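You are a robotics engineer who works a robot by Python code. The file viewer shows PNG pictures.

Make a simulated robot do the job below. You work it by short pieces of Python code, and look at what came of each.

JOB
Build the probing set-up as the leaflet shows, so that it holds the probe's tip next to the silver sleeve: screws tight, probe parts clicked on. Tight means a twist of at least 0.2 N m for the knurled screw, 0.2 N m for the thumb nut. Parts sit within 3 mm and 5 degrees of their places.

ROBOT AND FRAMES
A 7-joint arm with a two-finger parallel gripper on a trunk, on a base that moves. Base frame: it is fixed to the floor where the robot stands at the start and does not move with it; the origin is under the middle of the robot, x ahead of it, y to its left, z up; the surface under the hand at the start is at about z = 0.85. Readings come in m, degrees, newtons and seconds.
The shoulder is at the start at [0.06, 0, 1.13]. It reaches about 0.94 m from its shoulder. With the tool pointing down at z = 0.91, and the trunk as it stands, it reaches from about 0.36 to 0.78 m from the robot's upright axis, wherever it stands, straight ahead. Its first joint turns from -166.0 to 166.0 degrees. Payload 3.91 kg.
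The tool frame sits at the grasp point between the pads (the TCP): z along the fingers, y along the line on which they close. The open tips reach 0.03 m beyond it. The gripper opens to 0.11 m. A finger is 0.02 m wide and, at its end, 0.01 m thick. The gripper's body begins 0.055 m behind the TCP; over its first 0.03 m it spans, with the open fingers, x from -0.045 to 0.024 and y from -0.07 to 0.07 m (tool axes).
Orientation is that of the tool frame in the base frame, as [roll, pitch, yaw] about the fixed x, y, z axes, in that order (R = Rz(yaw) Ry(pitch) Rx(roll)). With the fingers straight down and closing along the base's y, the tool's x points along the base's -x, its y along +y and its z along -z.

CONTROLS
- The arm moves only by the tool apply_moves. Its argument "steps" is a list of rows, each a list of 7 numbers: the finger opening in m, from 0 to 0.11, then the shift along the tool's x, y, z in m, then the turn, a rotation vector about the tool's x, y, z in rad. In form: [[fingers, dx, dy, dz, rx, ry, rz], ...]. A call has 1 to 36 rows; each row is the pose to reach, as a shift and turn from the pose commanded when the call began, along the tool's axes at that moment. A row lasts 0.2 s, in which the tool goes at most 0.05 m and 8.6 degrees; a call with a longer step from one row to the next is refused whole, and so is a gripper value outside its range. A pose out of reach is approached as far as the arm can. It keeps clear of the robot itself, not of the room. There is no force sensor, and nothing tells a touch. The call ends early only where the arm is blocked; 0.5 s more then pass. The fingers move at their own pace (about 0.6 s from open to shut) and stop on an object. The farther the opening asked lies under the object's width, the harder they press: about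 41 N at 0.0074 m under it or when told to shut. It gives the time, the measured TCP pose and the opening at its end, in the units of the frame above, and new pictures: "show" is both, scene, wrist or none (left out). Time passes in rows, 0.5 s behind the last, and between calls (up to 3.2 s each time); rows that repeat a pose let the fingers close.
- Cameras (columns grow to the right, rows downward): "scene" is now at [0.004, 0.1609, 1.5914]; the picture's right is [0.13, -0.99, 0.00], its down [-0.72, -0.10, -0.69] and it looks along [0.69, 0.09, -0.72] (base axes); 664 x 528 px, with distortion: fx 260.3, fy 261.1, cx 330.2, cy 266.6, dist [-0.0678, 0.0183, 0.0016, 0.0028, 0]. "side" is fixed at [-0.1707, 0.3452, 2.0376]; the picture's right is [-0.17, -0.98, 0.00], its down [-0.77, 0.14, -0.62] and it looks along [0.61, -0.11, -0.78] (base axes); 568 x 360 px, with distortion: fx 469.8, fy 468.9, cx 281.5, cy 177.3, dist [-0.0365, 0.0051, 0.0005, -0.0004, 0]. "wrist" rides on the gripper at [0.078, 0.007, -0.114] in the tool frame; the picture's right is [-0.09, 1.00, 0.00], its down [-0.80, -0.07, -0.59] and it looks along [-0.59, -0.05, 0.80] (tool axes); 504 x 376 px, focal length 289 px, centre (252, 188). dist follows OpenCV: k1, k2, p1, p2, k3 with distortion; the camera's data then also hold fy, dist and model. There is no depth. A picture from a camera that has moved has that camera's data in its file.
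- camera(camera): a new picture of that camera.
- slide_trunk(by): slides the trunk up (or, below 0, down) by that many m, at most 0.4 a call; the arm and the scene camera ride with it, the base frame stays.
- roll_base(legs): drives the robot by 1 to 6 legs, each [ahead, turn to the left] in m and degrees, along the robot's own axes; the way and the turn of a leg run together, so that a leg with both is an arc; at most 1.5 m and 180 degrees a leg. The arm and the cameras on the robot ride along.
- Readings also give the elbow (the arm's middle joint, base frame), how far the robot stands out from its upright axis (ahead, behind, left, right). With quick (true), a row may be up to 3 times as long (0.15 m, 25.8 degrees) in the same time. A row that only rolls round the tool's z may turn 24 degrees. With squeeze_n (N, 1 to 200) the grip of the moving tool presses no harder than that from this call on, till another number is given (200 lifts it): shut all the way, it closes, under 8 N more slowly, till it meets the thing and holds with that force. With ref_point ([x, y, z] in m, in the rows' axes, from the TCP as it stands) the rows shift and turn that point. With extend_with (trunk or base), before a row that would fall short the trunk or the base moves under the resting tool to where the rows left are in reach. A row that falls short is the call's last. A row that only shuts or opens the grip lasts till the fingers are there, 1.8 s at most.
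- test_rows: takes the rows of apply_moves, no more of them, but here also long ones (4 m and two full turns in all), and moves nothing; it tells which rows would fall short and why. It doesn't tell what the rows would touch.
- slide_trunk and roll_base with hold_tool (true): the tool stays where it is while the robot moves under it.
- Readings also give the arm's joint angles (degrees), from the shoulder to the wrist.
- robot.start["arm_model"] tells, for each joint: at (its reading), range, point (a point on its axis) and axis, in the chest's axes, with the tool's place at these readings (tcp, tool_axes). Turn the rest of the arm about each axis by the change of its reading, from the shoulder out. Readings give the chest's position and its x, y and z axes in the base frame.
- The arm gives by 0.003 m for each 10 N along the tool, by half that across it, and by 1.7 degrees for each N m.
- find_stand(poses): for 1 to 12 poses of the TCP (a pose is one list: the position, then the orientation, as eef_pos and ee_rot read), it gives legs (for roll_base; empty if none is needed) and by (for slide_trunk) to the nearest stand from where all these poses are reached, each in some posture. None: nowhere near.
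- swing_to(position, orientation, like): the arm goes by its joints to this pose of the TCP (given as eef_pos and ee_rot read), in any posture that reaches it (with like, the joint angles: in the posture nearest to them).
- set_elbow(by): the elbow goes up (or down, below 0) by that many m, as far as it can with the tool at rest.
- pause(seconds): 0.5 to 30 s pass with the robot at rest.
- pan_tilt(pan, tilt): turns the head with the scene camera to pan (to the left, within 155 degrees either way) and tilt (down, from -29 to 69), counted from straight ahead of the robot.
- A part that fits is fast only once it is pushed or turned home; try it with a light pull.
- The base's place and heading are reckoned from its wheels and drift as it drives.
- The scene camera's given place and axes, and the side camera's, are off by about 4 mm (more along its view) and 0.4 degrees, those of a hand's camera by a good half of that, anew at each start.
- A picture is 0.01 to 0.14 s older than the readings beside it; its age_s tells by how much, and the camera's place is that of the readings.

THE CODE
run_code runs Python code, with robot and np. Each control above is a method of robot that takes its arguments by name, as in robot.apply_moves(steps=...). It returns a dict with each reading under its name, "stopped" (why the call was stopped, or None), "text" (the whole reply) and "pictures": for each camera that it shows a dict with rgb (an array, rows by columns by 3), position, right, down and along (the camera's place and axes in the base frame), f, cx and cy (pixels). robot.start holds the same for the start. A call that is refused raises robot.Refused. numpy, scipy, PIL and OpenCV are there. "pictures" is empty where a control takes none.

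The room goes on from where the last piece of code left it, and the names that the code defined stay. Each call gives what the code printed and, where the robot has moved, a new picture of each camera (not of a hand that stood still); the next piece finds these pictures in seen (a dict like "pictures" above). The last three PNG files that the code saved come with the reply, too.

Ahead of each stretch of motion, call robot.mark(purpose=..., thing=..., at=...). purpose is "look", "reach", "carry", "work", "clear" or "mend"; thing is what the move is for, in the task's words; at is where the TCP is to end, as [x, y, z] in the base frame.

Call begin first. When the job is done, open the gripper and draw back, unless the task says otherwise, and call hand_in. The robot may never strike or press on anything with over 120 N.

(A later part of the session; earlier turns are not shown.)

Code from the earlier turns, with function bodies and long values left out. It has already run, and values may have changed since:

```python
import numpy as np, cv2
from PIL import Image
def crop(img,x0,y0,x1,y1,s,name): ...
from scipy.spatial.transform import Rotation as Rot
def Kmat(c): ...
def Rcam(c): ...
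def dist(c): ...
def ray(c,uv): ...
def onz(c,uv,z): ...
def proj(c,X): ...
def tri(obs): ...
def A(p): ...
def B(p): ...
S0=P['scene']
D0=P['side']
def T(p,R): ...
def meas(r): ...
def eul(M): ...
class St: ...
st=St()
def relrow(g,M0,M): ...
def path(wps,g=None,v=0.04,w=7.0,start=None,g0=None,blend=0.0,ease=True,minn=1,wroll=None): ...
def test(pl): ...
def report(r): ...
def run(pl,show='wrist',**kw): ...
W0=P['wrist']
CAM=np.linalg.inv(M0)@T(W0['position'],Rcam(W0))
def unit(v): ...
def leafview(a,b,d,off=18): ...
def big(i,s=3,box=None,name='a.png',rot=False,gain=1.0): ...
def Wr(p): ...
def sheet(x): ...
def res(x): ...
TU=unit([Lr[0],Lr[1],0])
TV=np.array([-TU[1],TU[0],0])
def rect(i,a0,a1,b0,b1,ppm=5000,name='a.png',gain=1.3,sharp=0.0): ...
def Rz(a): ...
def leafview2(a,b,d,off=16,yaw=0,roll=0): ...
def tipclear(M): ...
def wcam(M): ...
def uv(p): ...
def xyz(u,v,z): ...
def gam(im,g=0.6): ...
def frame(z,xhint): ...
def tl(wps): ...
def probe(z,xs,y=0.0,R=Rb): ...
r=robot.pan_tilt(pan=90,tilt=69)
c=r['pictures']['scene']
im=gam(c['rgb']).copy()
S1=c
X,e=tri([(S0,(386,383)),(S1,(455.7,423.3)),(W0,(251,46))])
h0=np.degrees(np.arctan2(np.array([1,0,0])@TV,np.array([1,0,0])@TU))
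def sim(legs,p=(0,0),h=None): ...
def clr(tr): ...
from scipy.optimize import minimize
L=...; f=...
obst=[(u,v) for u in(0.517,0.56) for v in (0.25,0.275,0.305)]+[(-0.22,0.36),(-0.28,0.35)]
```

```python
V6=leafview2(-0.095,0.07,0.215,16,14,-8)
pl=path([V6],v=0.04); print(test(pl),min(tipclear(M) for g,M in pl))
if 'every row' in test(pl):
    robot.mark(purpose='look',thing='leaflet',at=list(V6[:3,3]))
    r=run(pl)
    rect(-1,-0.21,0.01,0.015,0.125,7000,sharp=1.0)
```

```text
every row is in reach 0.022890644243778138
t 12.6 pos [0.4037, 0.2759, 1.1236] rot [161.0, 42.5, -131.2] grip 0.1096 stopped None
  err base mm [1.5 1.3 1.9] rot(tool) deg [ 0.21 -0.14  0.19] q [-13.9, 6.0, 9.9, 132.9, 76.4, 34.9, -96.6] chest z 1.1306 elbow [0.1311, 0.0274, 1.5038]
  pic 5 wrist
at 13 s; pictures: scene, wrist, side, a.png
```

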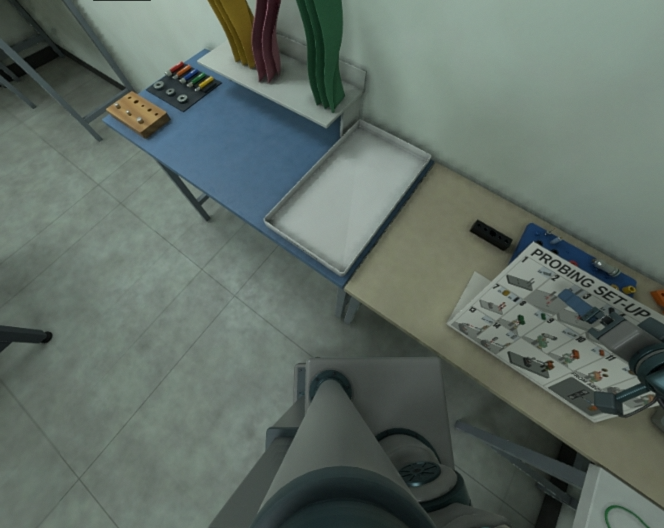

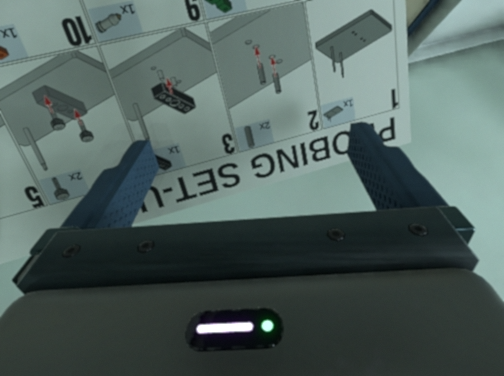

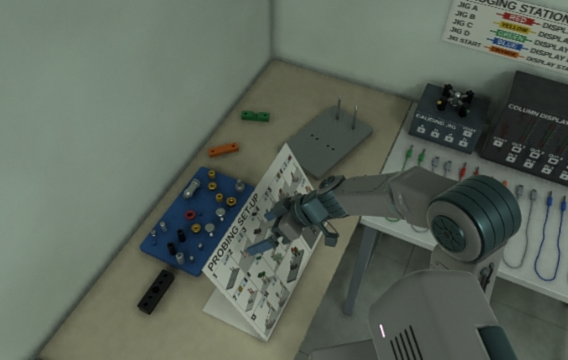

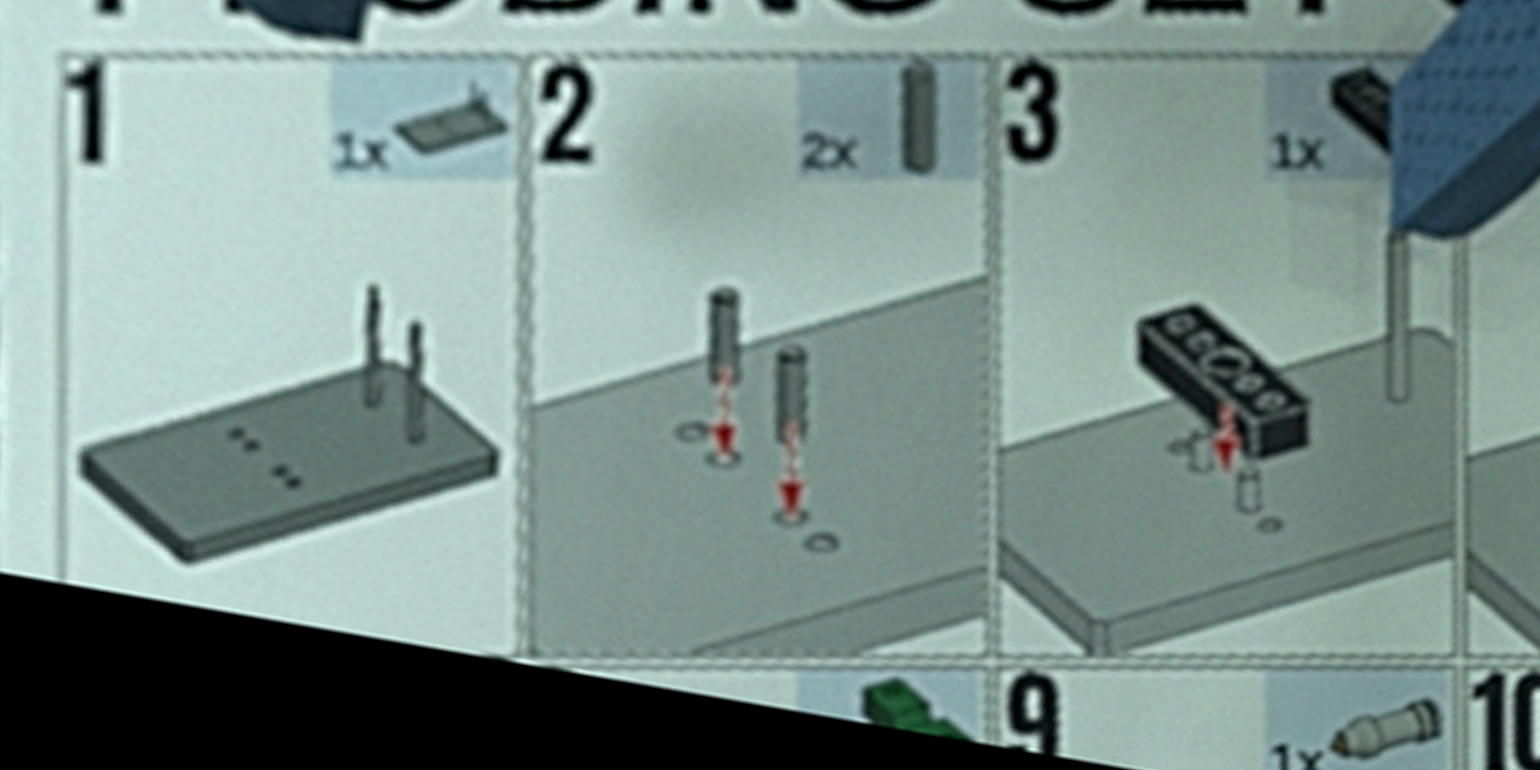

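```python
TR=T([0.46,0.0,1.175],frame([0,0,-1],[-1,0,0]))
pl=path([TR],v=0.045,w=8); print(test(pl),min(tipclear(M) for g,M in pl))
robot.mark(purpose='reach',thing='dowel pin',at=list(xyz(0.2,0.675,1.21)))
r=run(pl,show='none')
r=robot.slide_trunk(by=0.034); print(r['text'])
st.cmd[2,3]+=0.034
goal=(0.185,0.215,88); best=None
for seed in range(14):
    rg=np.random.default_rng(seed)
    cons=[{'type':'eq','fun':lambda x: sim(L(x))[-1]-np.array([goal[0],goal[1],np.radians(goal[2])])},{'type':'ineq','fun':lambda x: clr(sim(L(x)))-0.027}]
    s=minimize(f,np.array([0.15,-0.1,0.02,0.45,0.13,0.18])+rg.normal(0,0.05,6),constraints=cons,method='SLSQP',bounds=[(0,1),(-2,2)]*3)
    if s.success and (best is None or s.fun<best.fun): best=s
legs=np.round(L(best.x),3).tolist(); print(legs,clr(sim(legs)))
```

```text
every row is in reach 0.03984600687147861
t 15.3 pos [0.4612, -0.0009, 1.1754] rot [-179.9, 0.0, -179.9] grip 0.1096 stopped None
  err base mm [ 1.2 -0.9  0.4] rot(tool) deg [ 0.1 -0.  -0.1] q [-3.4, 5.2, -3.6, 111.7, 0.4, 63.1, -0.5] chest z 1.1306 elbow [0.1316, 0.0007, 1.5078]
time: 16.3
eef_pos: [0.4612, 0.0003, 1.2094]
ee_rot: [-179.9, 0.0, -179.8]
grip_width: 0.1096
joint angles: [-3.3, 5.2, -3.5, 111.9, 0.4, 62.9, -0.5]
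elbow: [0.1305, 0.0023, 1.5384]
trunk travel left (down, up): [-0.609, 0.001]
robot x, y, heading: [0.0018, 0.0007, -0.1]
stands out: [0.506, 0.259, 0.258, 0.258]
chest position: [-0.0007, -0.0009, 1.163]
chest axes: [[1.0, 0.0, 0.0], [0.0, 1.0, -0.0001], [0.0, 0.0001, 1.0]]
head pan, tilt: [89.9, 68.8]
[[0.182, -16.059], [0.0, 50.624], [0.133, 17.447]] 0.027167712506482936
at 16 s; pictures: scene, wrist, side
```

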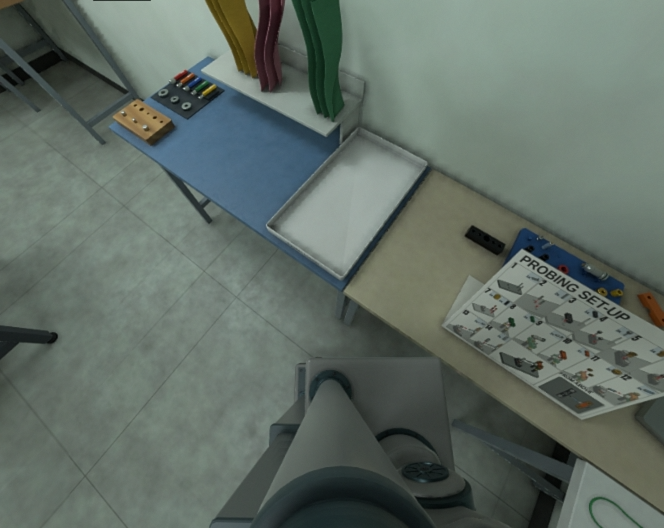

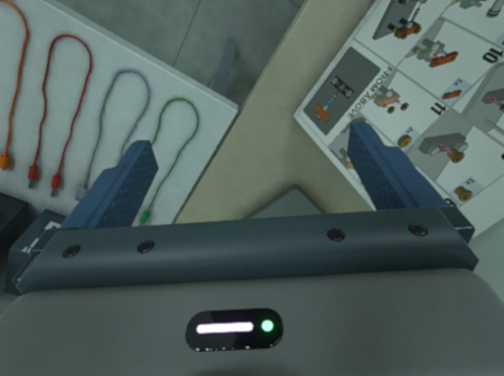

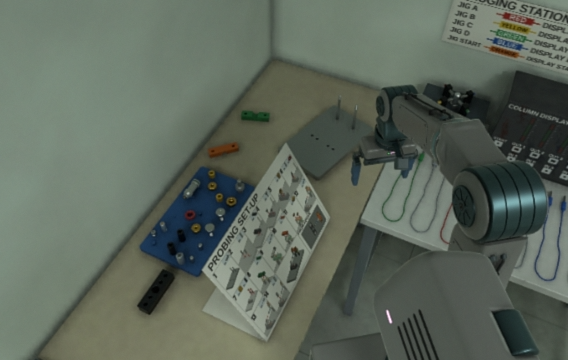

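```python
robot.mark(purpose='reach',thing='dowel pin',at=list(xyz(0.2,0.675,1.21)))
r=robot.pan_tilt(pan=-30,tilt=48)
before=r
r=robot.roll_base(legs=[[0.182,-16.0],[0.0,50.6],[0.133,17.4]]); print(r['text'])
print(uv([*r['robot x, y, heading'][:2],0]), r['robot x, y, heading'][2]+h0)
st.last=r
```

```text
time: 23.8
eef_pos: [0.5569, 0.4296, 1.2092]
ee_rot: [-179.9, 0.2, -127.7]
grip_width: 0.1096
joint angles: [-3.3, 5.1, -3.5, 111.9, 0.4, 62.8, -0.6]
elbow: [0.3532, 0.1686, 1.5376]
trunk travel left (down, up): [-0.609, 0.001]
robot x, y, heading: [0.2758, 0.0658, 52.1]
stands out: [0.506, 0.25, 0.258, 0.258]
chest position: [0.2754, 0.065, 1.164]
chest axes: [[0.6122, 0.7907, -0.0004], [-0.7907, 0.6122, -0.0002], [0.0001, 0.0004, 1.0]]
head pan, tilt: [-30.0, 48.0]
[0.1845 0.2153 0.    ] 88.08868399264031
at 24 s; pictures: scene, wrist, side
```

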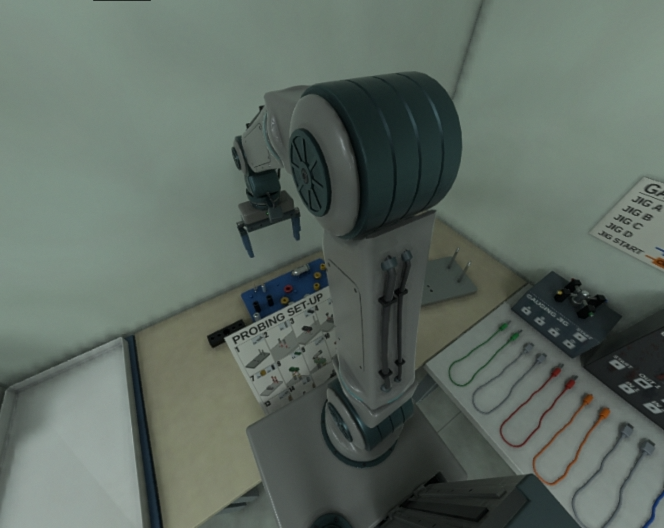

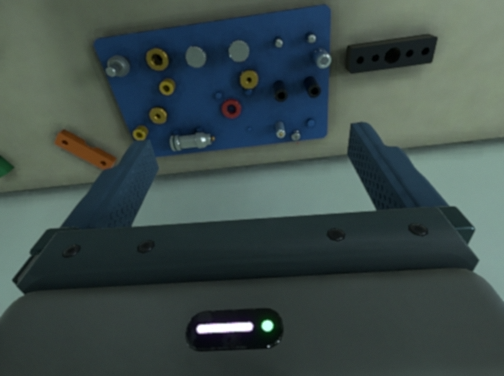

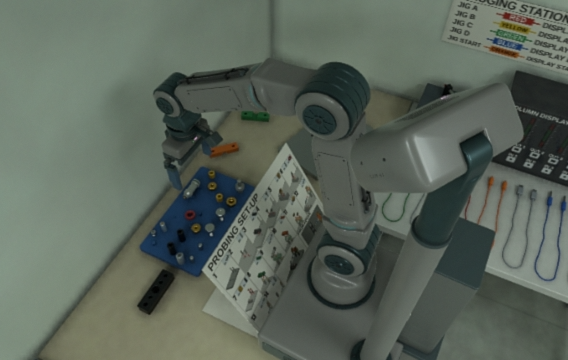

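```python
def addpic(c,r=None):
    r=st.last if r is None else r
    c=dict(c); c['name']='wrist'; c['cmd']=st.cmd.copy(); c['meas']=meas(r); c['grip']=r['grip_width']; st.pics.append(c); return len(st.pics)-1
x0,y0,hh=before['robot x, y, heading']; x1,y1,h1=r['robot x, y, heading']
B0=T([0,0,0],Rz(0)); B1=T([x1,y1,0],Rz(h1))
print((B1@np.linalg.inv(B0)@st.cmd)[:3,3],eul(B1@np.linalg.inv(B0)@st.cmd), r['eef_pos'],r['ee_rot'])
st.cmd=B1@np.linalg.inv(B0)@st.cmd
i=addpic(seen['wrist']); print(i)
for c in st.pics:
    D=np.linalg.inv(c['meas'])@T(c['position'],Rcam(c)); print(D[:3,3],np.degrees(Rot.from_matrix(CAM[:3,:3].T@D[:3,:3]).as_rotvec()),c['f'])
big(-1,5,(80,0,350,170),rot=True,gain=1.4)
```

```text
[0.5584 0.4288 1.209 ] [ 180.     0.  -127.9] [0.5569, 0.4296, 1.2092] [-179.9, 0.2, -127.7]
6
[ 0.0775  0.0079 -0.1152] [ 0.012   0.1493 -0.201 ] 289.1
[ 0.0773  0.0074 -0.1143] [ 0.0593  0.0505 -0.1357] 289.1
[ 0.0765  0.0067 -0.1128] [ 0.1265  0.1069 -0.1863] 289.1
[ 0.0773  0.0072 -0.1152] [ 0.0876  0.1291 -0.1669] 289.1
[ 0.0766  0.0063 -0.1141] [ 0.2246  0.1061 -0.0687] 289.1
[ 0.0778  0.0068 -0.1138] [ 0.221   0.2995 -0.0195] 289.1
[ 0.0786  0.0066 -0.1138] [ 0.2111  0.2653 -0.187 ] 289.1
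at 24 s; pictures: a.png
```

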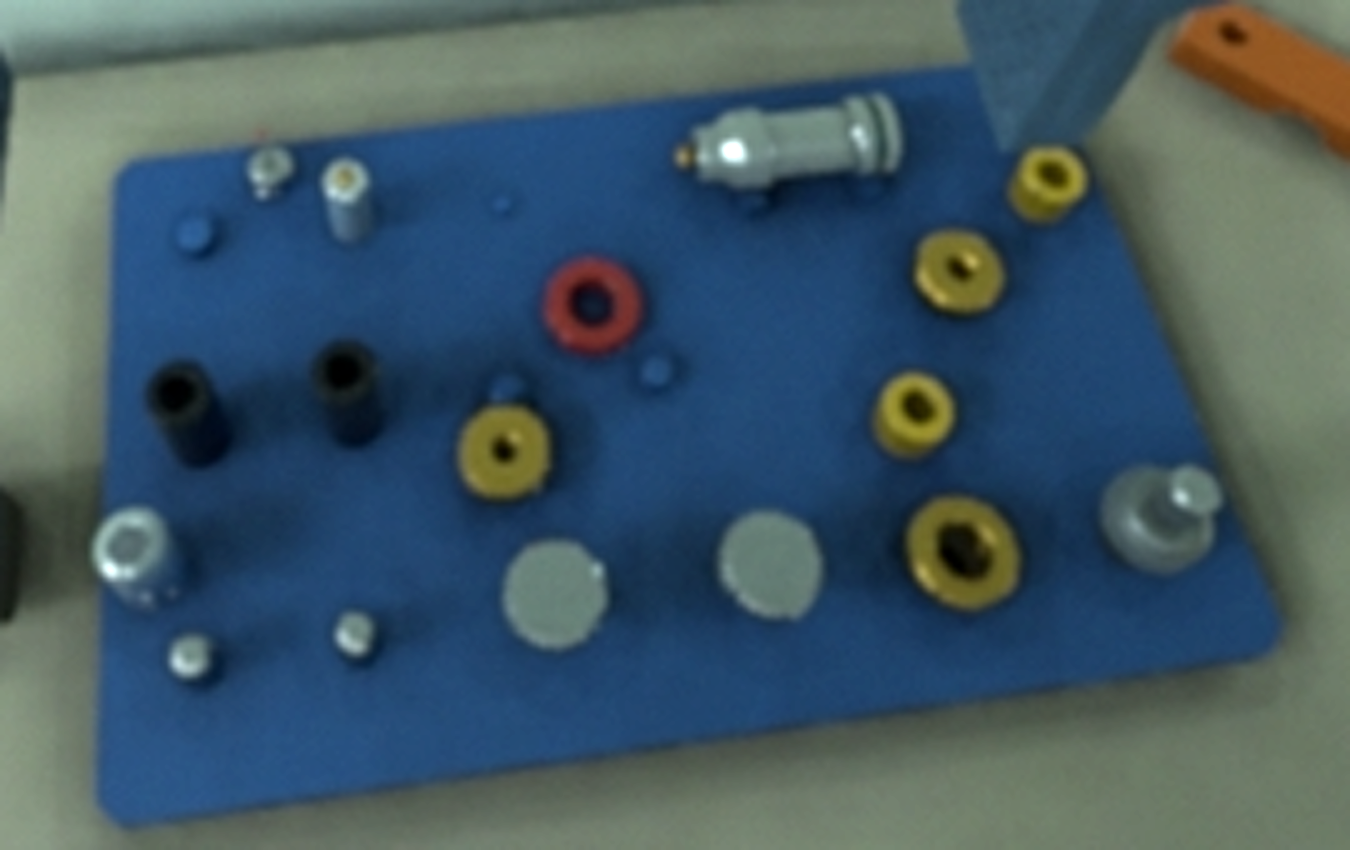

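```python
Ds=[np.linalg.inv(c['meas'])@T(c['position'],Rcam(c)) for c in st.pics]+[CAM]
CAM=T(np.mean([d[:3,3] for d in Ds],0),Rot.from_matrix([d[:3,:3] for d in Ds]).mean().as_matrix()); print(CAM)
def px(p,box,s,rot=True):
    if rot: return (box[2]-(p[0]+.5)/s-.5,box[3]-(p[1]+.5)/s-.5)
    return (box[0]+(p[0]+.5)/s-.5,box[1]+(p[1]+.5)/s-.5)
bx=(80,0,350,170); w6=st.pics[6]
def B8(p): return px(p,(130,155,260,325),8,False)
cor={'pin1':((191,657),(492,820)),'pin2':((355,633),(562,720)),'screw1':((556,594),(638,579)),'screw2':((771,565),(724,456)),'bush':((965,552),(812,369)),'nut1':((505,450),(528,582)),'nut2':((961,268),(657,245)),'red':((593,303),(481,477)),'yel2':((917,407),(715,331)),'yel1':((1052,174),(652,145)),'sleeve':((128,545),(396,803)),'ext':((345,178),(258,550)),'mand':((1196,490),(871,208))}
for k,(a,b) in cor.items():
    X,e=tri([(w6,px(a,bx,5)),(D0,B8(b))]); print(k,uv(X),e)
S2=seen['scene']
print('leaflet TL',uv(onz(S2,(224,337),1.114)),'was',uv([0.3333,0.4303,1.114]))
crop(gam(S2['rgb'],0.8),190,240,360,420,6,'a.png')
```

```text
[[-0.0869 -0.8009 -0.5924  0.0774]
 [ 0.9962 -0.0709 -0.0504  0.007 ]
 [-0.0016 -0.5945  0.8041 -0.1142]
 [ 0.      0.      0.      1.    ]]
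pin1 [0.1175 0.6754 0.8966] [array([0.7, 1.5]), array([0.7, 0.1])]
pin2 [0.1613 0.6754 0.8969] [array([0.5, 0.9]), array([0.5, 0. ])]
screw1 [0.2152 0.6754 0.9124] [array([0.5, 0.7]), array([0.4, 0. ])]
screw2 [0.2725 0.6748 0.9145] [array([0.1, 0.1]), array([ 0.1, -0. ])]
bush [0.3317 0.6752 0.8937] [array([-0.5, -0.4]), array([-0.2,  0.1])]
nut1 [0.2074 0.7198 0.8905] [array([0.4, 0.8]), array([0.4, 0.1])]
nut2 [0.3525 0.7534 0.9016] [array([0.1, 0.1]), array([0., 0.])]
red [0.2405 0.7622 0.8863] [array([0.3, 0.7]), array([0.4, 0.1])]
yel2 [0.3279 0.714  0.8996] [array([-0.3, -0.2]), array([-0.2,  0. ])]
yel1 [0.3843 0.7737 0.9163] [array([-0.2, -0.3]), array([-0.2, -0. ])]
sleeve [0.1029 0.7021 0.9103] [array([0.6, 1.5]), array([0.8, 0.2])]
ext [0.1671 0.804  0.9089] [array([0.3, 1.4]), array([0.7, 0.4])]
mand [0.3842 0.6762 0.9305] [array([-0.8, -0.3]), array([-0.2,  0.2])]
leaflet TL [0.0137 0.5472 1.114 ] was [0.0168 0.544  1.114 ]
at 24 s; pictures: a.png
```

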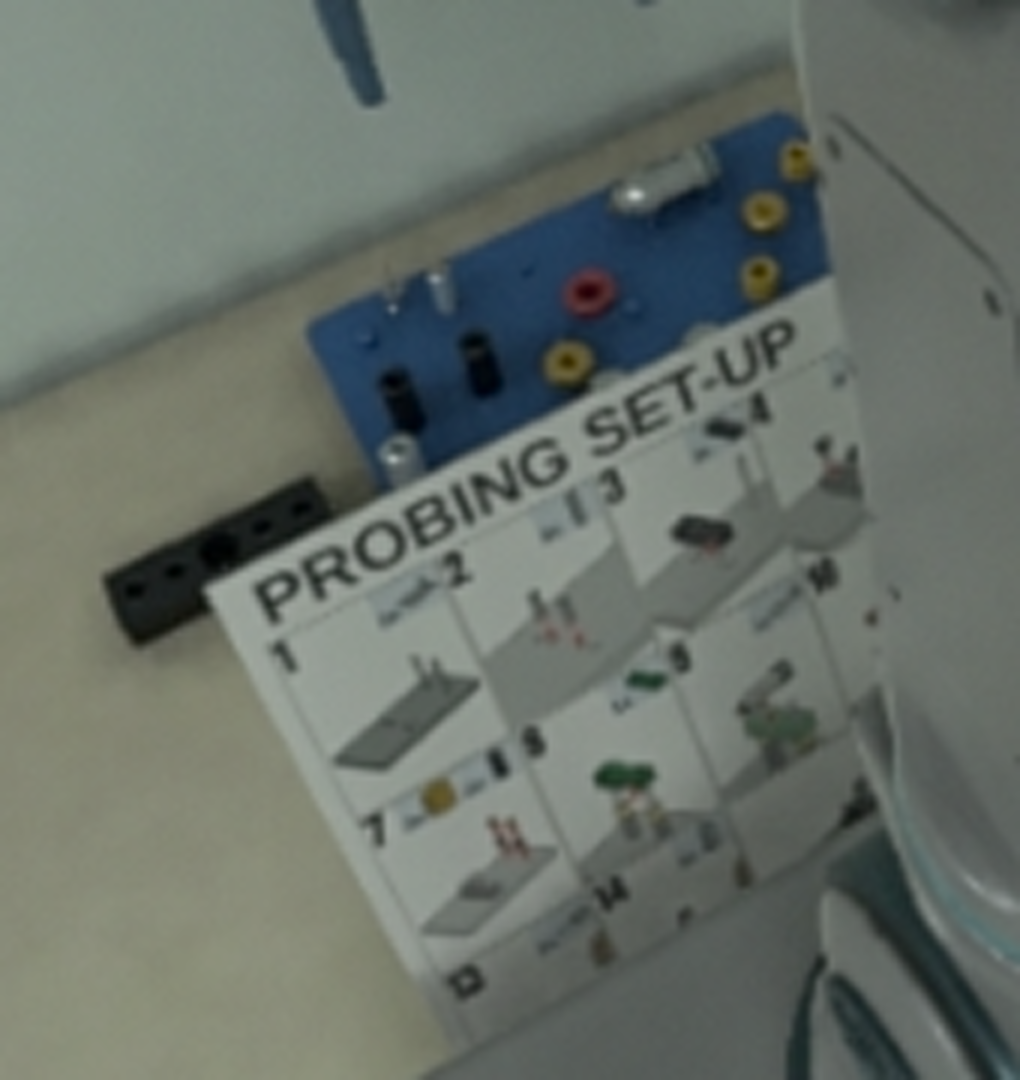

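```python
F=T([0,0,0],np.array([TU,TV,[0,0,1]]).T); Fi=np.linalg.inv(F)
def Rdown(yaw=0): return Rz(yaw)@frame([0,0,-1],[0,-1,0])
def down(u,v,z,yaw=0): return F@T([u,v,z],Rdown(yaw))
def tf(M): return Fi@M
def mark(p,t,M): robot.mark(purpose=p,thing=t,at=[float(a) for a in M[:3,3]])
print(tf(st.cmd))
G=down(0.15,0.695,1.03)
pl=path([G],v=0.04); print(test(pl))
mark('reach','dowel pin',down(0.118,0.675,0.915))
r=run(pl)
big(-1,3,(0,0,504,240),rot=True,gain=1.4)
```

```text
[[-0.0334 -0.9994  0.      0.1998]
 [-0.9994  0.0334  0.      0.6751]
 [ 0.      0.     -1.      1.209 ]
 [ 0.      0.      0.      1.    ]]
every row is in reach
t 25.6 pos [0.5284, 0.4754, 1.0302] rot [-180.0, 0.2, -125.7] grip 0.1096 stopped None
  err base mm [-1.4  1.2  0.2] rot(tool) deg [-0.   -0.2  -0.29] q [-7.6, 23.7, -0.8, 120.4, 0.6, 35.8, 4.4] chest z 1.164 elbow [0.4061, 0.2733, 1.4993]
  pic 7 wrist
at 26 s; pictures: scene, wrist, side, a.png
```

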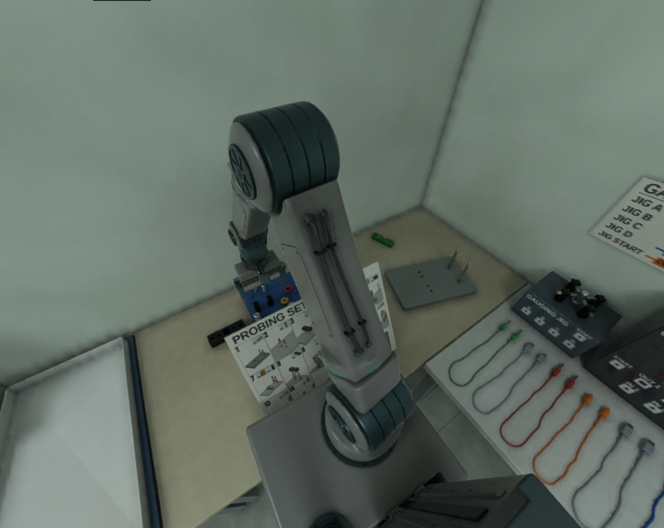

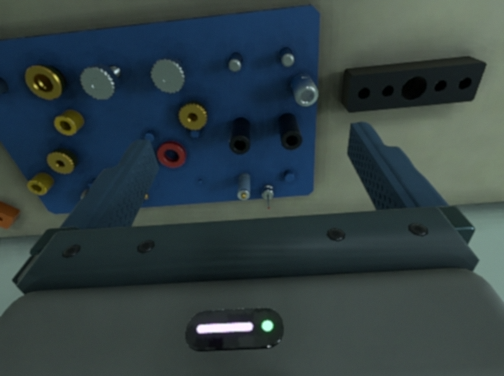

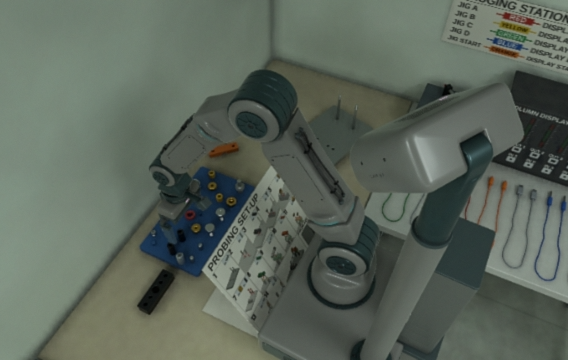

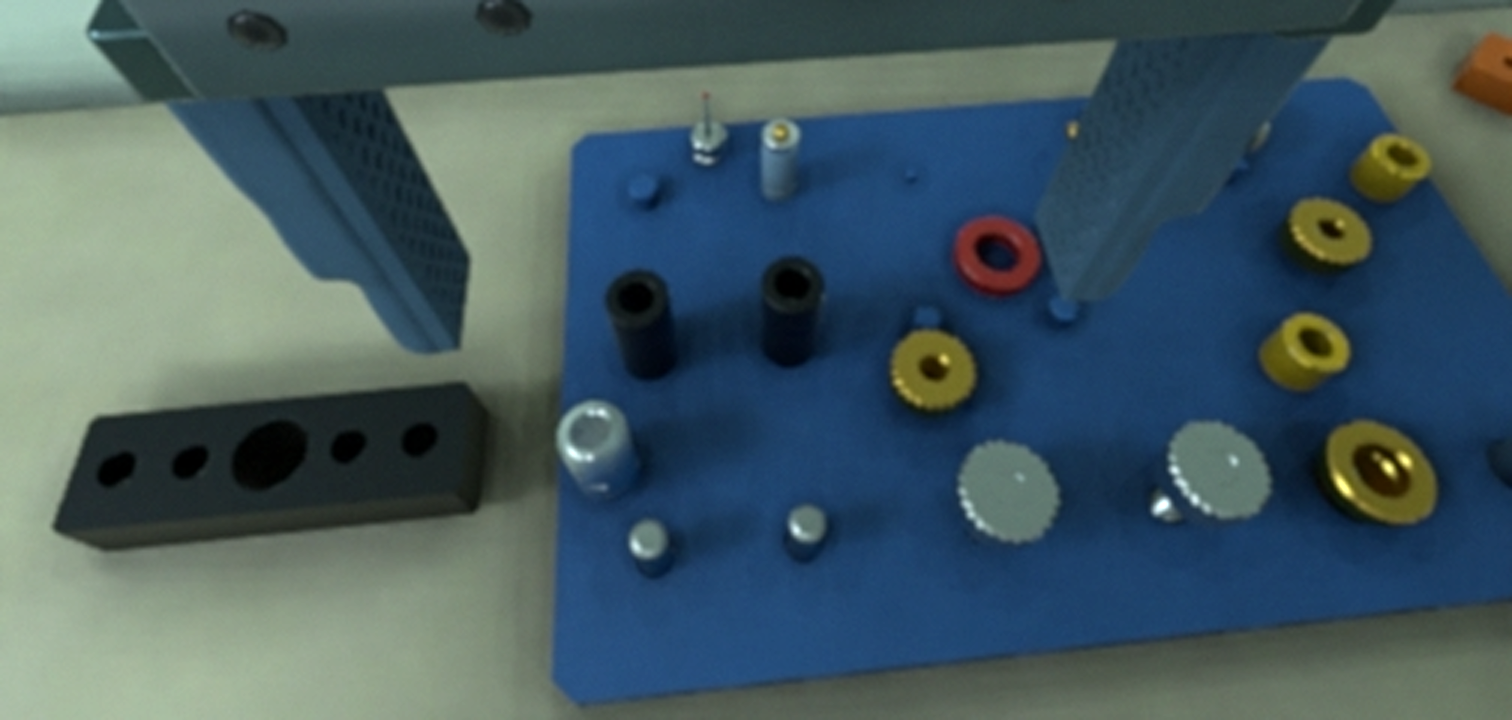

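```python
from scipy.ndimage import map_coordinates, gaussian_filter
FOC=289.1; CX,CY=251.5,187.5
def campose(i):
    c=st.pics[i]
    return c['opt'] if 'opt' in c else Fi@T(c['position'],Rcam(c))
def pj(Cm,X):
    Xc=(np.atleast_2d(X)-Cm[:3,3])@Cm[:3,:3]
    return np.c_[Xc[:,0]/Xc[:,2]*FOC+CX,Xc[:,1]/Xc[:,2]*FOC+CY]
def rayw(Cm,p):
    d=Cm[:3,:3]@np.array([(p[0]-CX)/FOC,(p[1]-CY)/FOC,1]); return Cm[:3,3],d/np.linalg.norm(d)
def atz(Cm,p,z):
    o,d=rayw(Cm,p); return o+d*(z-o[2])/d[2]
def triw(obs):
    A_=np.zeros((3,3));b=np.zeros(3)
    for i,p in obs:
        o,d=rayw(campose(i),p); M=np.eye(3)-np.outer(d,d); A_+=M;b+=M@o
    X=np.linalg.solve(A_,b); return X,[np.round(pj(campose(i),X)[0]-p,1) for i,p in obs]
def circ(C,r,n=48,ax=(0,0,1),a0=0,a1=360):
    ax=unit(ax); e1=unit(np.cross([0,1,0],ax)) if abs(ax[1])<0.9 else unit(np.cross([0,0,1],ax)); e2=np.cross(ax,e1)
    a=np.radians(np.linspace(a0,a1,n,endpoint=False)); return np.array(C)+r*(np.outer(np.cos(a),e1)+np.outer(np.sin(a),e2))
def edges(img,p,nrm,k,sign=0):
    s=np.arange(-k-1,k+1.01,0.25)
    Q=p[:,None,:]+s[None,:,None]*nrm[:,None,:]
    I=np.stack([map_coordinates(img[:,:,ch],[Q[...,1],Q[...,0]],order=1,mode='nearest') for ch in range(3)],-1)
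    G=(I[:,4:]-I[:,:-4]); sc=s[2:-2]
    g=np.linalg.norm(G,axis=2) if sign==0 else np.maximum(G.sum(2)*sign,0)
    g=gaussian_filter(g,(0,1.2))
    off=np.zeros(len(p)); w=np.zeros(len(p))
    for j in range(len(p)):
        m=int(np.argmax(g[j]*np.exp(-0.5*(sc/(1.5*k))**2)))
        while 0<m<len(sc)-1 and g[j,m+1]>g[j,m]: m+=1
        while 0<m<len(sc)-1 and g[j,m-1]>g[j,m]: m-=1
        if 0<m<len(sc)-1:
            a,b,c_=g[j,m-1:m+2]; off[j]=sc[m]+0.25*0.5*(a-c_)/(a-2*b+c_-1e-9); w[j]=b
    inside=(Q[...,0].min(1)>0)&(Q[...,0].max(1)<503)&(Q[...,1].min(1)>0)&(Q[...,1].max(1)<375)
    return off,w*inside
def fitcirc(i,C,r,k=2.5,sign=0,fixr=False,a0=0,a1=360,Cm=None,ax=(0,0,1)):
    """fit a circle's image: shifts centre parallel to the image; returns pixel of centre, radius, rms"""
    img=gaussian_filter(st.pics[i]['rgb'].astype(float),(0.6,0.6,0)); Cm=campose(i) if Cm is None else Cm
    C=np.array(C,float)
    for it in range(4):
        p=pj(Cm,circ(C,r,60,ax,a0,a1)); p2=pj(Cm,circ(C,r,60,ax,a0+1,a1+1)); t=p2-p; n=np.c_[t[:,1],-t[:,0]]; n/=np.linalg.norm(n,axis=1)[:,None]
        pc=pj(Cm,C)[0]; n*=np.sign(((p-pc)*n).sum(1))[:,None]
        off,w=edges(img,p,n,k if it<2 else max(1.5,k*0.6),sign)
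        if (w>0).sum()<10: return None
        ww=np.minimum(w/np.percentile(w[w>0],60),1)
        Am=np.c_[n,((p-pc)*n).sum(1)*(0 if fixr else 1)]; wt=ww.copy()
        for _ in range(6):
            x=np.linalg.lstsq(Am*wt[:,None],off*wt,rcond=None)[0]; e=off-Am@x; wt=ww/(1+(e/0.5)**2)**0.75
        dep=(C-Cm[:3,3])@Cm[:3,2]
        C=C+Cm[:3,:2]@x[:2]*dep/FOC; r*=1+x[2]
    return dict(p=pj(Cm,C)[0],r=r,C=C,rms=float(np.sqrt((wt*e**2).sum()/wt.sum())),q=float((np.abs(e)<0.6)[w>0].sum()/60))
def overlay(i,curves,box,s=6,name='a.png',g=0.75,pts=(),rot=True,Cm=None):
    Cm=campose(i) if Cm is None else Cm
    im=cv2.resize(gam(st.pics[i]['rgb'],g)[box[1]:box[3],box[0]:box[2]],None,fx=s,fy=s,interpolation=cv2.INTER_CUBIC)
    cols=[(255,0,0),(0,255,0),(255,255,0),(255,0,255),(0,255,255)]
    for j,cv in enumerate(curves):
        p=pj(Cm,cv) if np.shape(cv)[-1]==3 else np.array(cv)
        q=((p-box[:2]+0.5)*s-0.5)
        for a in q:
            if np.abs(a).max()<1e4: cv2.circle(im,(int(round(a[0])),int(round(a[1]))),1,cols[j%5],-1)
    if rot: im=im[::-1,::-1]
    Image.fromarray(np.ascontiguousarray(im)).save(name)
b7=(0,0,504,240)
man7={'pin1':((649,538),.0045),'pin2':((806,523),.0045),'screw1':((1008,492),.013),'screw2':((1219,471),.013),'bush':((1381,472),.014),'nut1':((933,368),.012),'nut2':((1329,231),.012),'red':((997,253),.013),'yel2':((1315,342),.009),'yel1':((1401,156),.009),'sleeve':((592,432),.008),'ext':((781,131),.005),'blk1':((792,283),.009),'blk2':((637,294),.009)}
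cor['blk1']=((345,371),None); cor['blk2']=((178,391),None)
LM={};cv6=[];cv7=[]
for k,(p,r0) in man7.items():
    p7=px(p,b7,3); p6=px(cor[k][0],bx,5)
    X,e=triw([(6,p6),(7,p7)]); z=np.clip(X[2],0.88,0.92)
    f6=fitcirc(6,atz(campose(6),p6,z),r0,k=2); f7=fitcirc(7,atz(campose(7),p7,z),r0,k=2.5)
    X,e=triw([(6,f6['p']),(7,f7['p'])]); LM[k]=dict(X=X,r=f7['r'],obs={6:f6['p'],7:f7['p']})
    print(k,X,e,'r',round(f6['r']*1000,2),round(f7['r']*1000,2),round(z,3),round(f6['q'],2),round(f7['q'],2))
    cv6.append(circ(f6['C'],f6['r'],24)); cv7.append(circ(f7['C'],f7['r'],32))
overlay(7,cv7,(10,30,340,220),5,'a.png'); overlay(6,cv6,(90,10,350,160),6,'b.png')
```

```text
pin1 [0.1194 0.6722 0.9088] [array([-0.1, -0.1]), array([0.1, 0.2])] r 4.62 4.41 0.912 1.0 1.0
pin2 [0.1611 0.6748 0.8983] [array([0.1, 0.1]), array([-0.1, -0.2])] r 4.73 4.74 0.895 1.0 1.0
screw1 [0.2152 0.6774 0.9041] [array([0. , 0.1]), array([-0.1, -0.2])] r 13.49 13.21 0.902 0.95 0.98
screw2 [0.2745 0.6784 0.9025] [array([0.1, 0.2]), array([-0.2, -0.3])] r 13.57 13.24 0.902 0.98 0.92
bush [0.3344 0.6794 0.8807] [array([0.1, 0.2]), array([-0.2, -0.3])] r 15.38 15.16 0.88 0.92 0.95
nut1 [0.2072 0.7212 0.8838] [array([-0., -0.]), array([0. , 0.1])] r 13.39 13.19 0.883 1.0 0.95
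nut2 [0.3591 0.7616 0.8807] [array([0., 0.]), array([-0., -0.])] r 13.76 13.55 0.88 1.0 1.0
red [0.2411 0.766  0.875 ] [array([-0.1, -0.1]), array([0.1, 0.1])] r 15.13 14.62 0.88 1.0 1.0
yel2 [0.3326 0.7199 0.8828] [array([0. , 0.1]), array([-0.1, -0.1])] r 10.42 10.19 0.883 1.0 0.98
yel1 [0.4005 0.7903 0.8813] [array([-0., -0.]), array([0., 0.])] r 10.46 10.33 0.882 1.0 0.95
sleeve [0.1025 0.7019 0.9066] [array([-0.1, -0.1]), array([0.2, 0.1])] r 9.02 7.66 0.914 0.93 0.7
ext [0.1665 0.8054 0.9007] [array([-0.3, -0.2]), array([0.5, 0.3])] r 7.12 6.57 0.903 1.0 0.92
blk1 [0.1636 0.7404 0.9108] [array([-0.2, -0.2]), array([0.3, 0.3])] r 9.34 9.46 0.911 0.68 0.9
blk2 [0.1165 0.7408 0.9089] [array([-0.4, -0.1]), array([0.6, 0.2])] r 9.01 9.29 0.914 0.78 0.82
at 26 s; pictures: a.png, b.png
```

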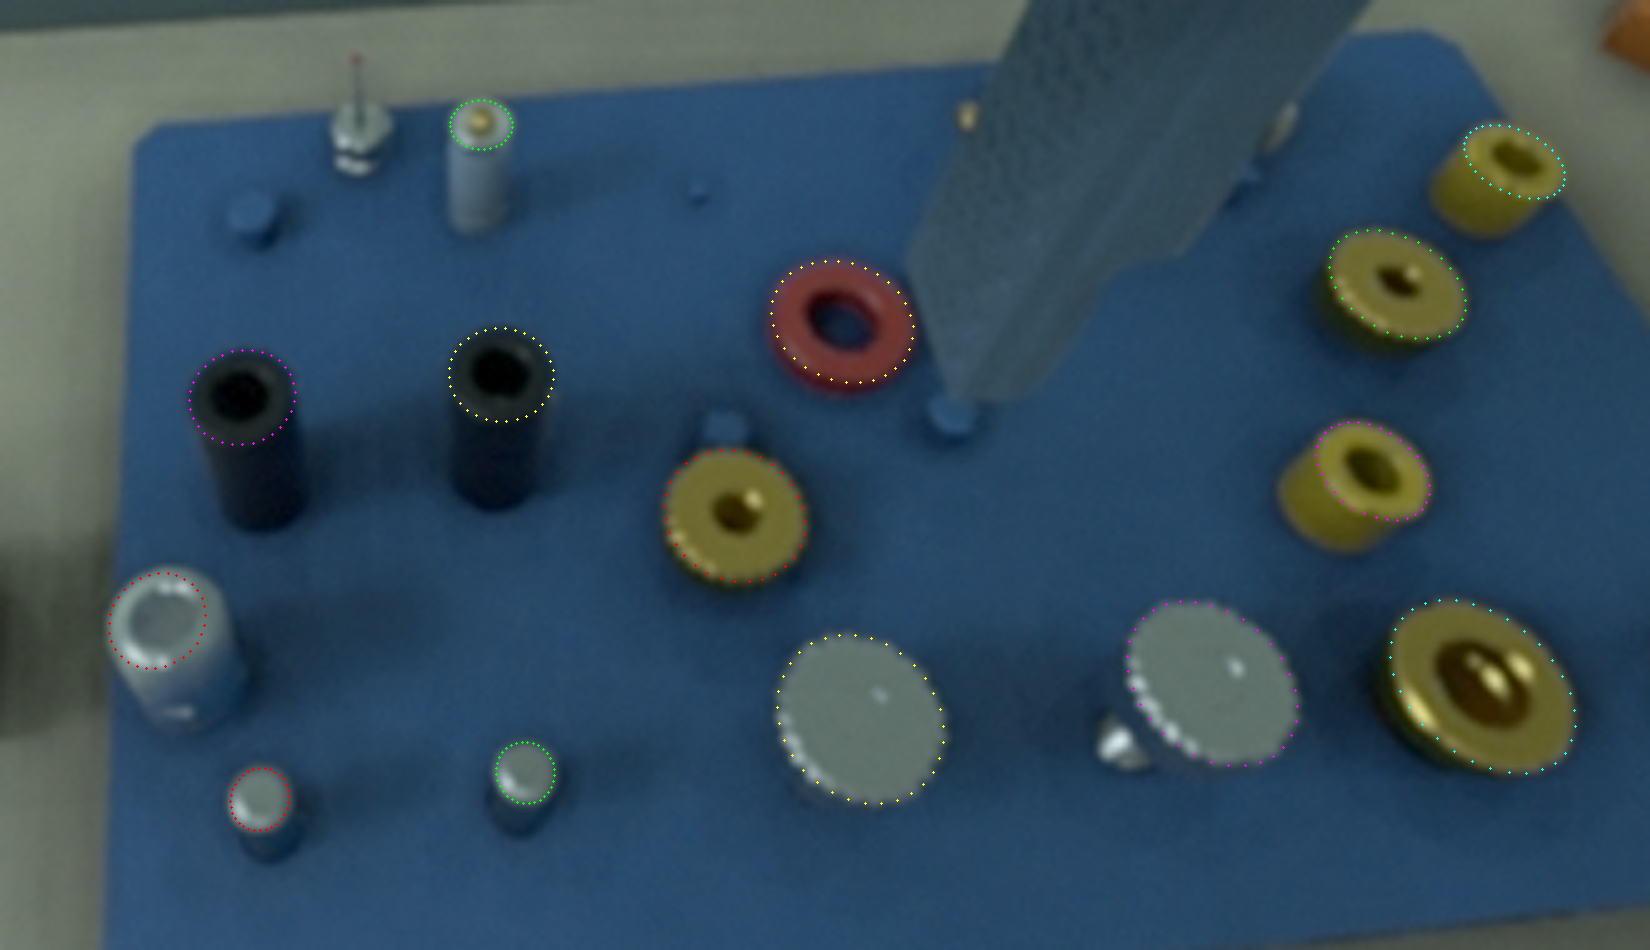

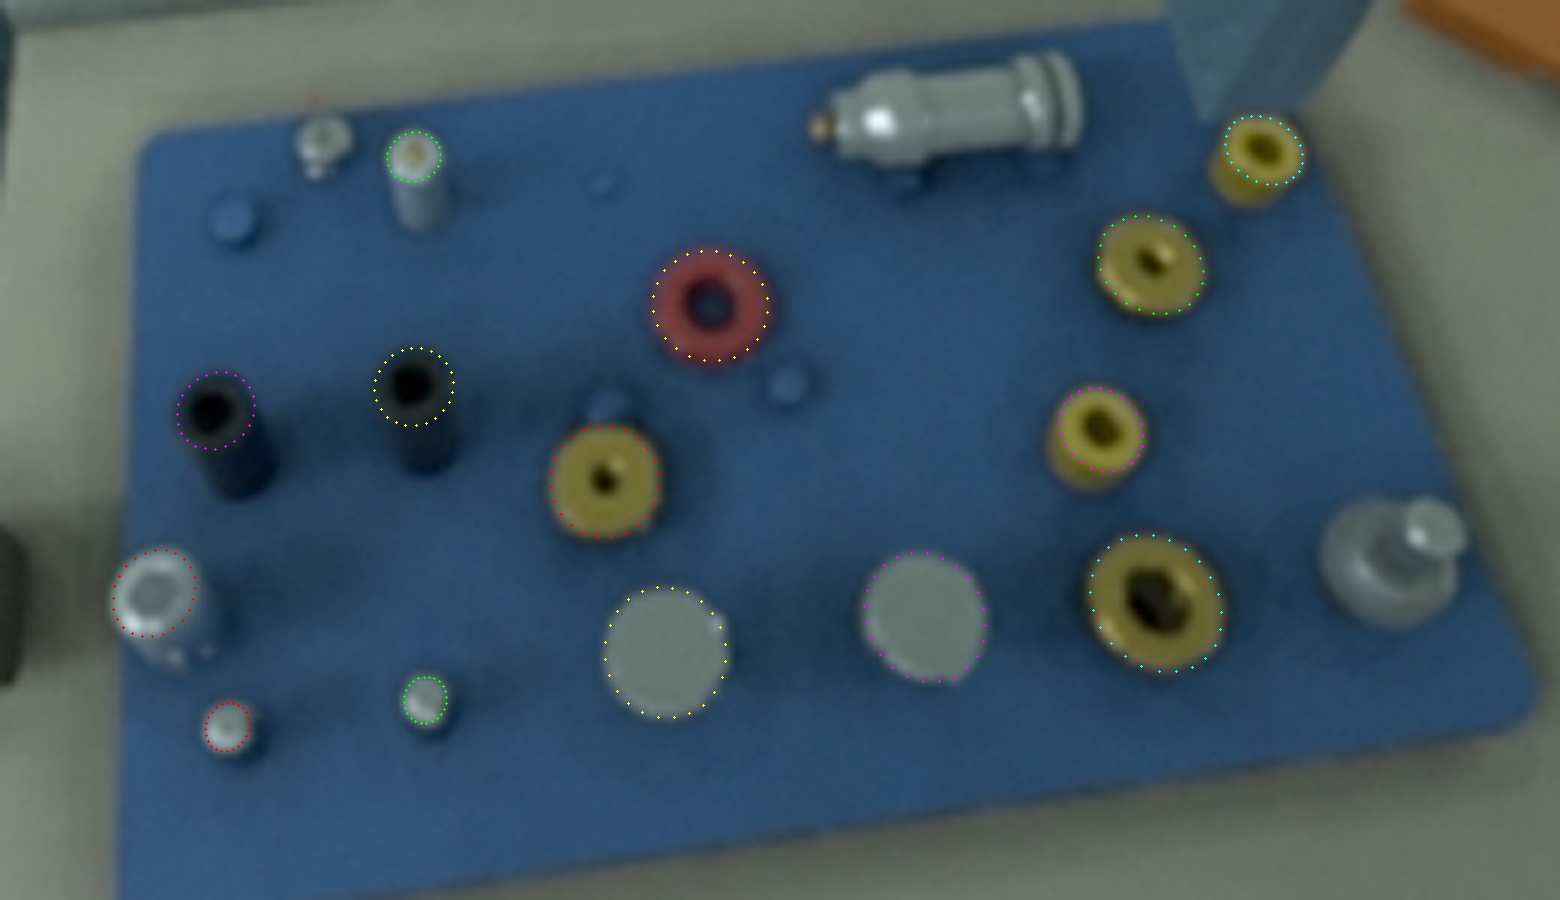

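```python
G=down(0.1175,0.675,0.952)
pl=path([G],g=0.03,v=0.03); 
r=run(pl)
def fingers(w,z=0.03):
    out=[]
    for s in (1,-1):
        for a,b in [((0.01,w/2,z),(-0.01,w/2,z)),((0.01,w/2,z),(0.01,w/2+0.01,z)),((0.01,w/2,z),(0.01,w/2,z-0.06)),((-0.01,w/2,z),(-0.01,w/2,z-0.06))]:
            out.append(np.linspace(a,b,15)*[1,s,1])
    return np.vstack(out)
overlay(7,[fingers(0.1096)],(90,100,420,230),5,'a.png',Cm=CAM,g=0.6)
overlay(8,[fingers(r['grip_width'])],(160,80,340,230),7,'b.png',Cm=CAM,g=0.6)
```

```text
t 27.1 pos [0.4894, 0.477, 0.9528] rot [-179.9, 0.1, -125.8] grip 0.03 stopped None
  err base mm [-2.3 -0.1  0.8] rot(tool) deg [ 0.1  -0.1  -0.19] q [-12.2, 32.4, -0.6, 124.6, 0.7, 23.0, 9.1] chest z 1.164 elbow [0.4115, 0.3266, 1.4647]
  pic 8 wrist
at 27 s; pictures: scene, wrist, side, a.png, b.png
```

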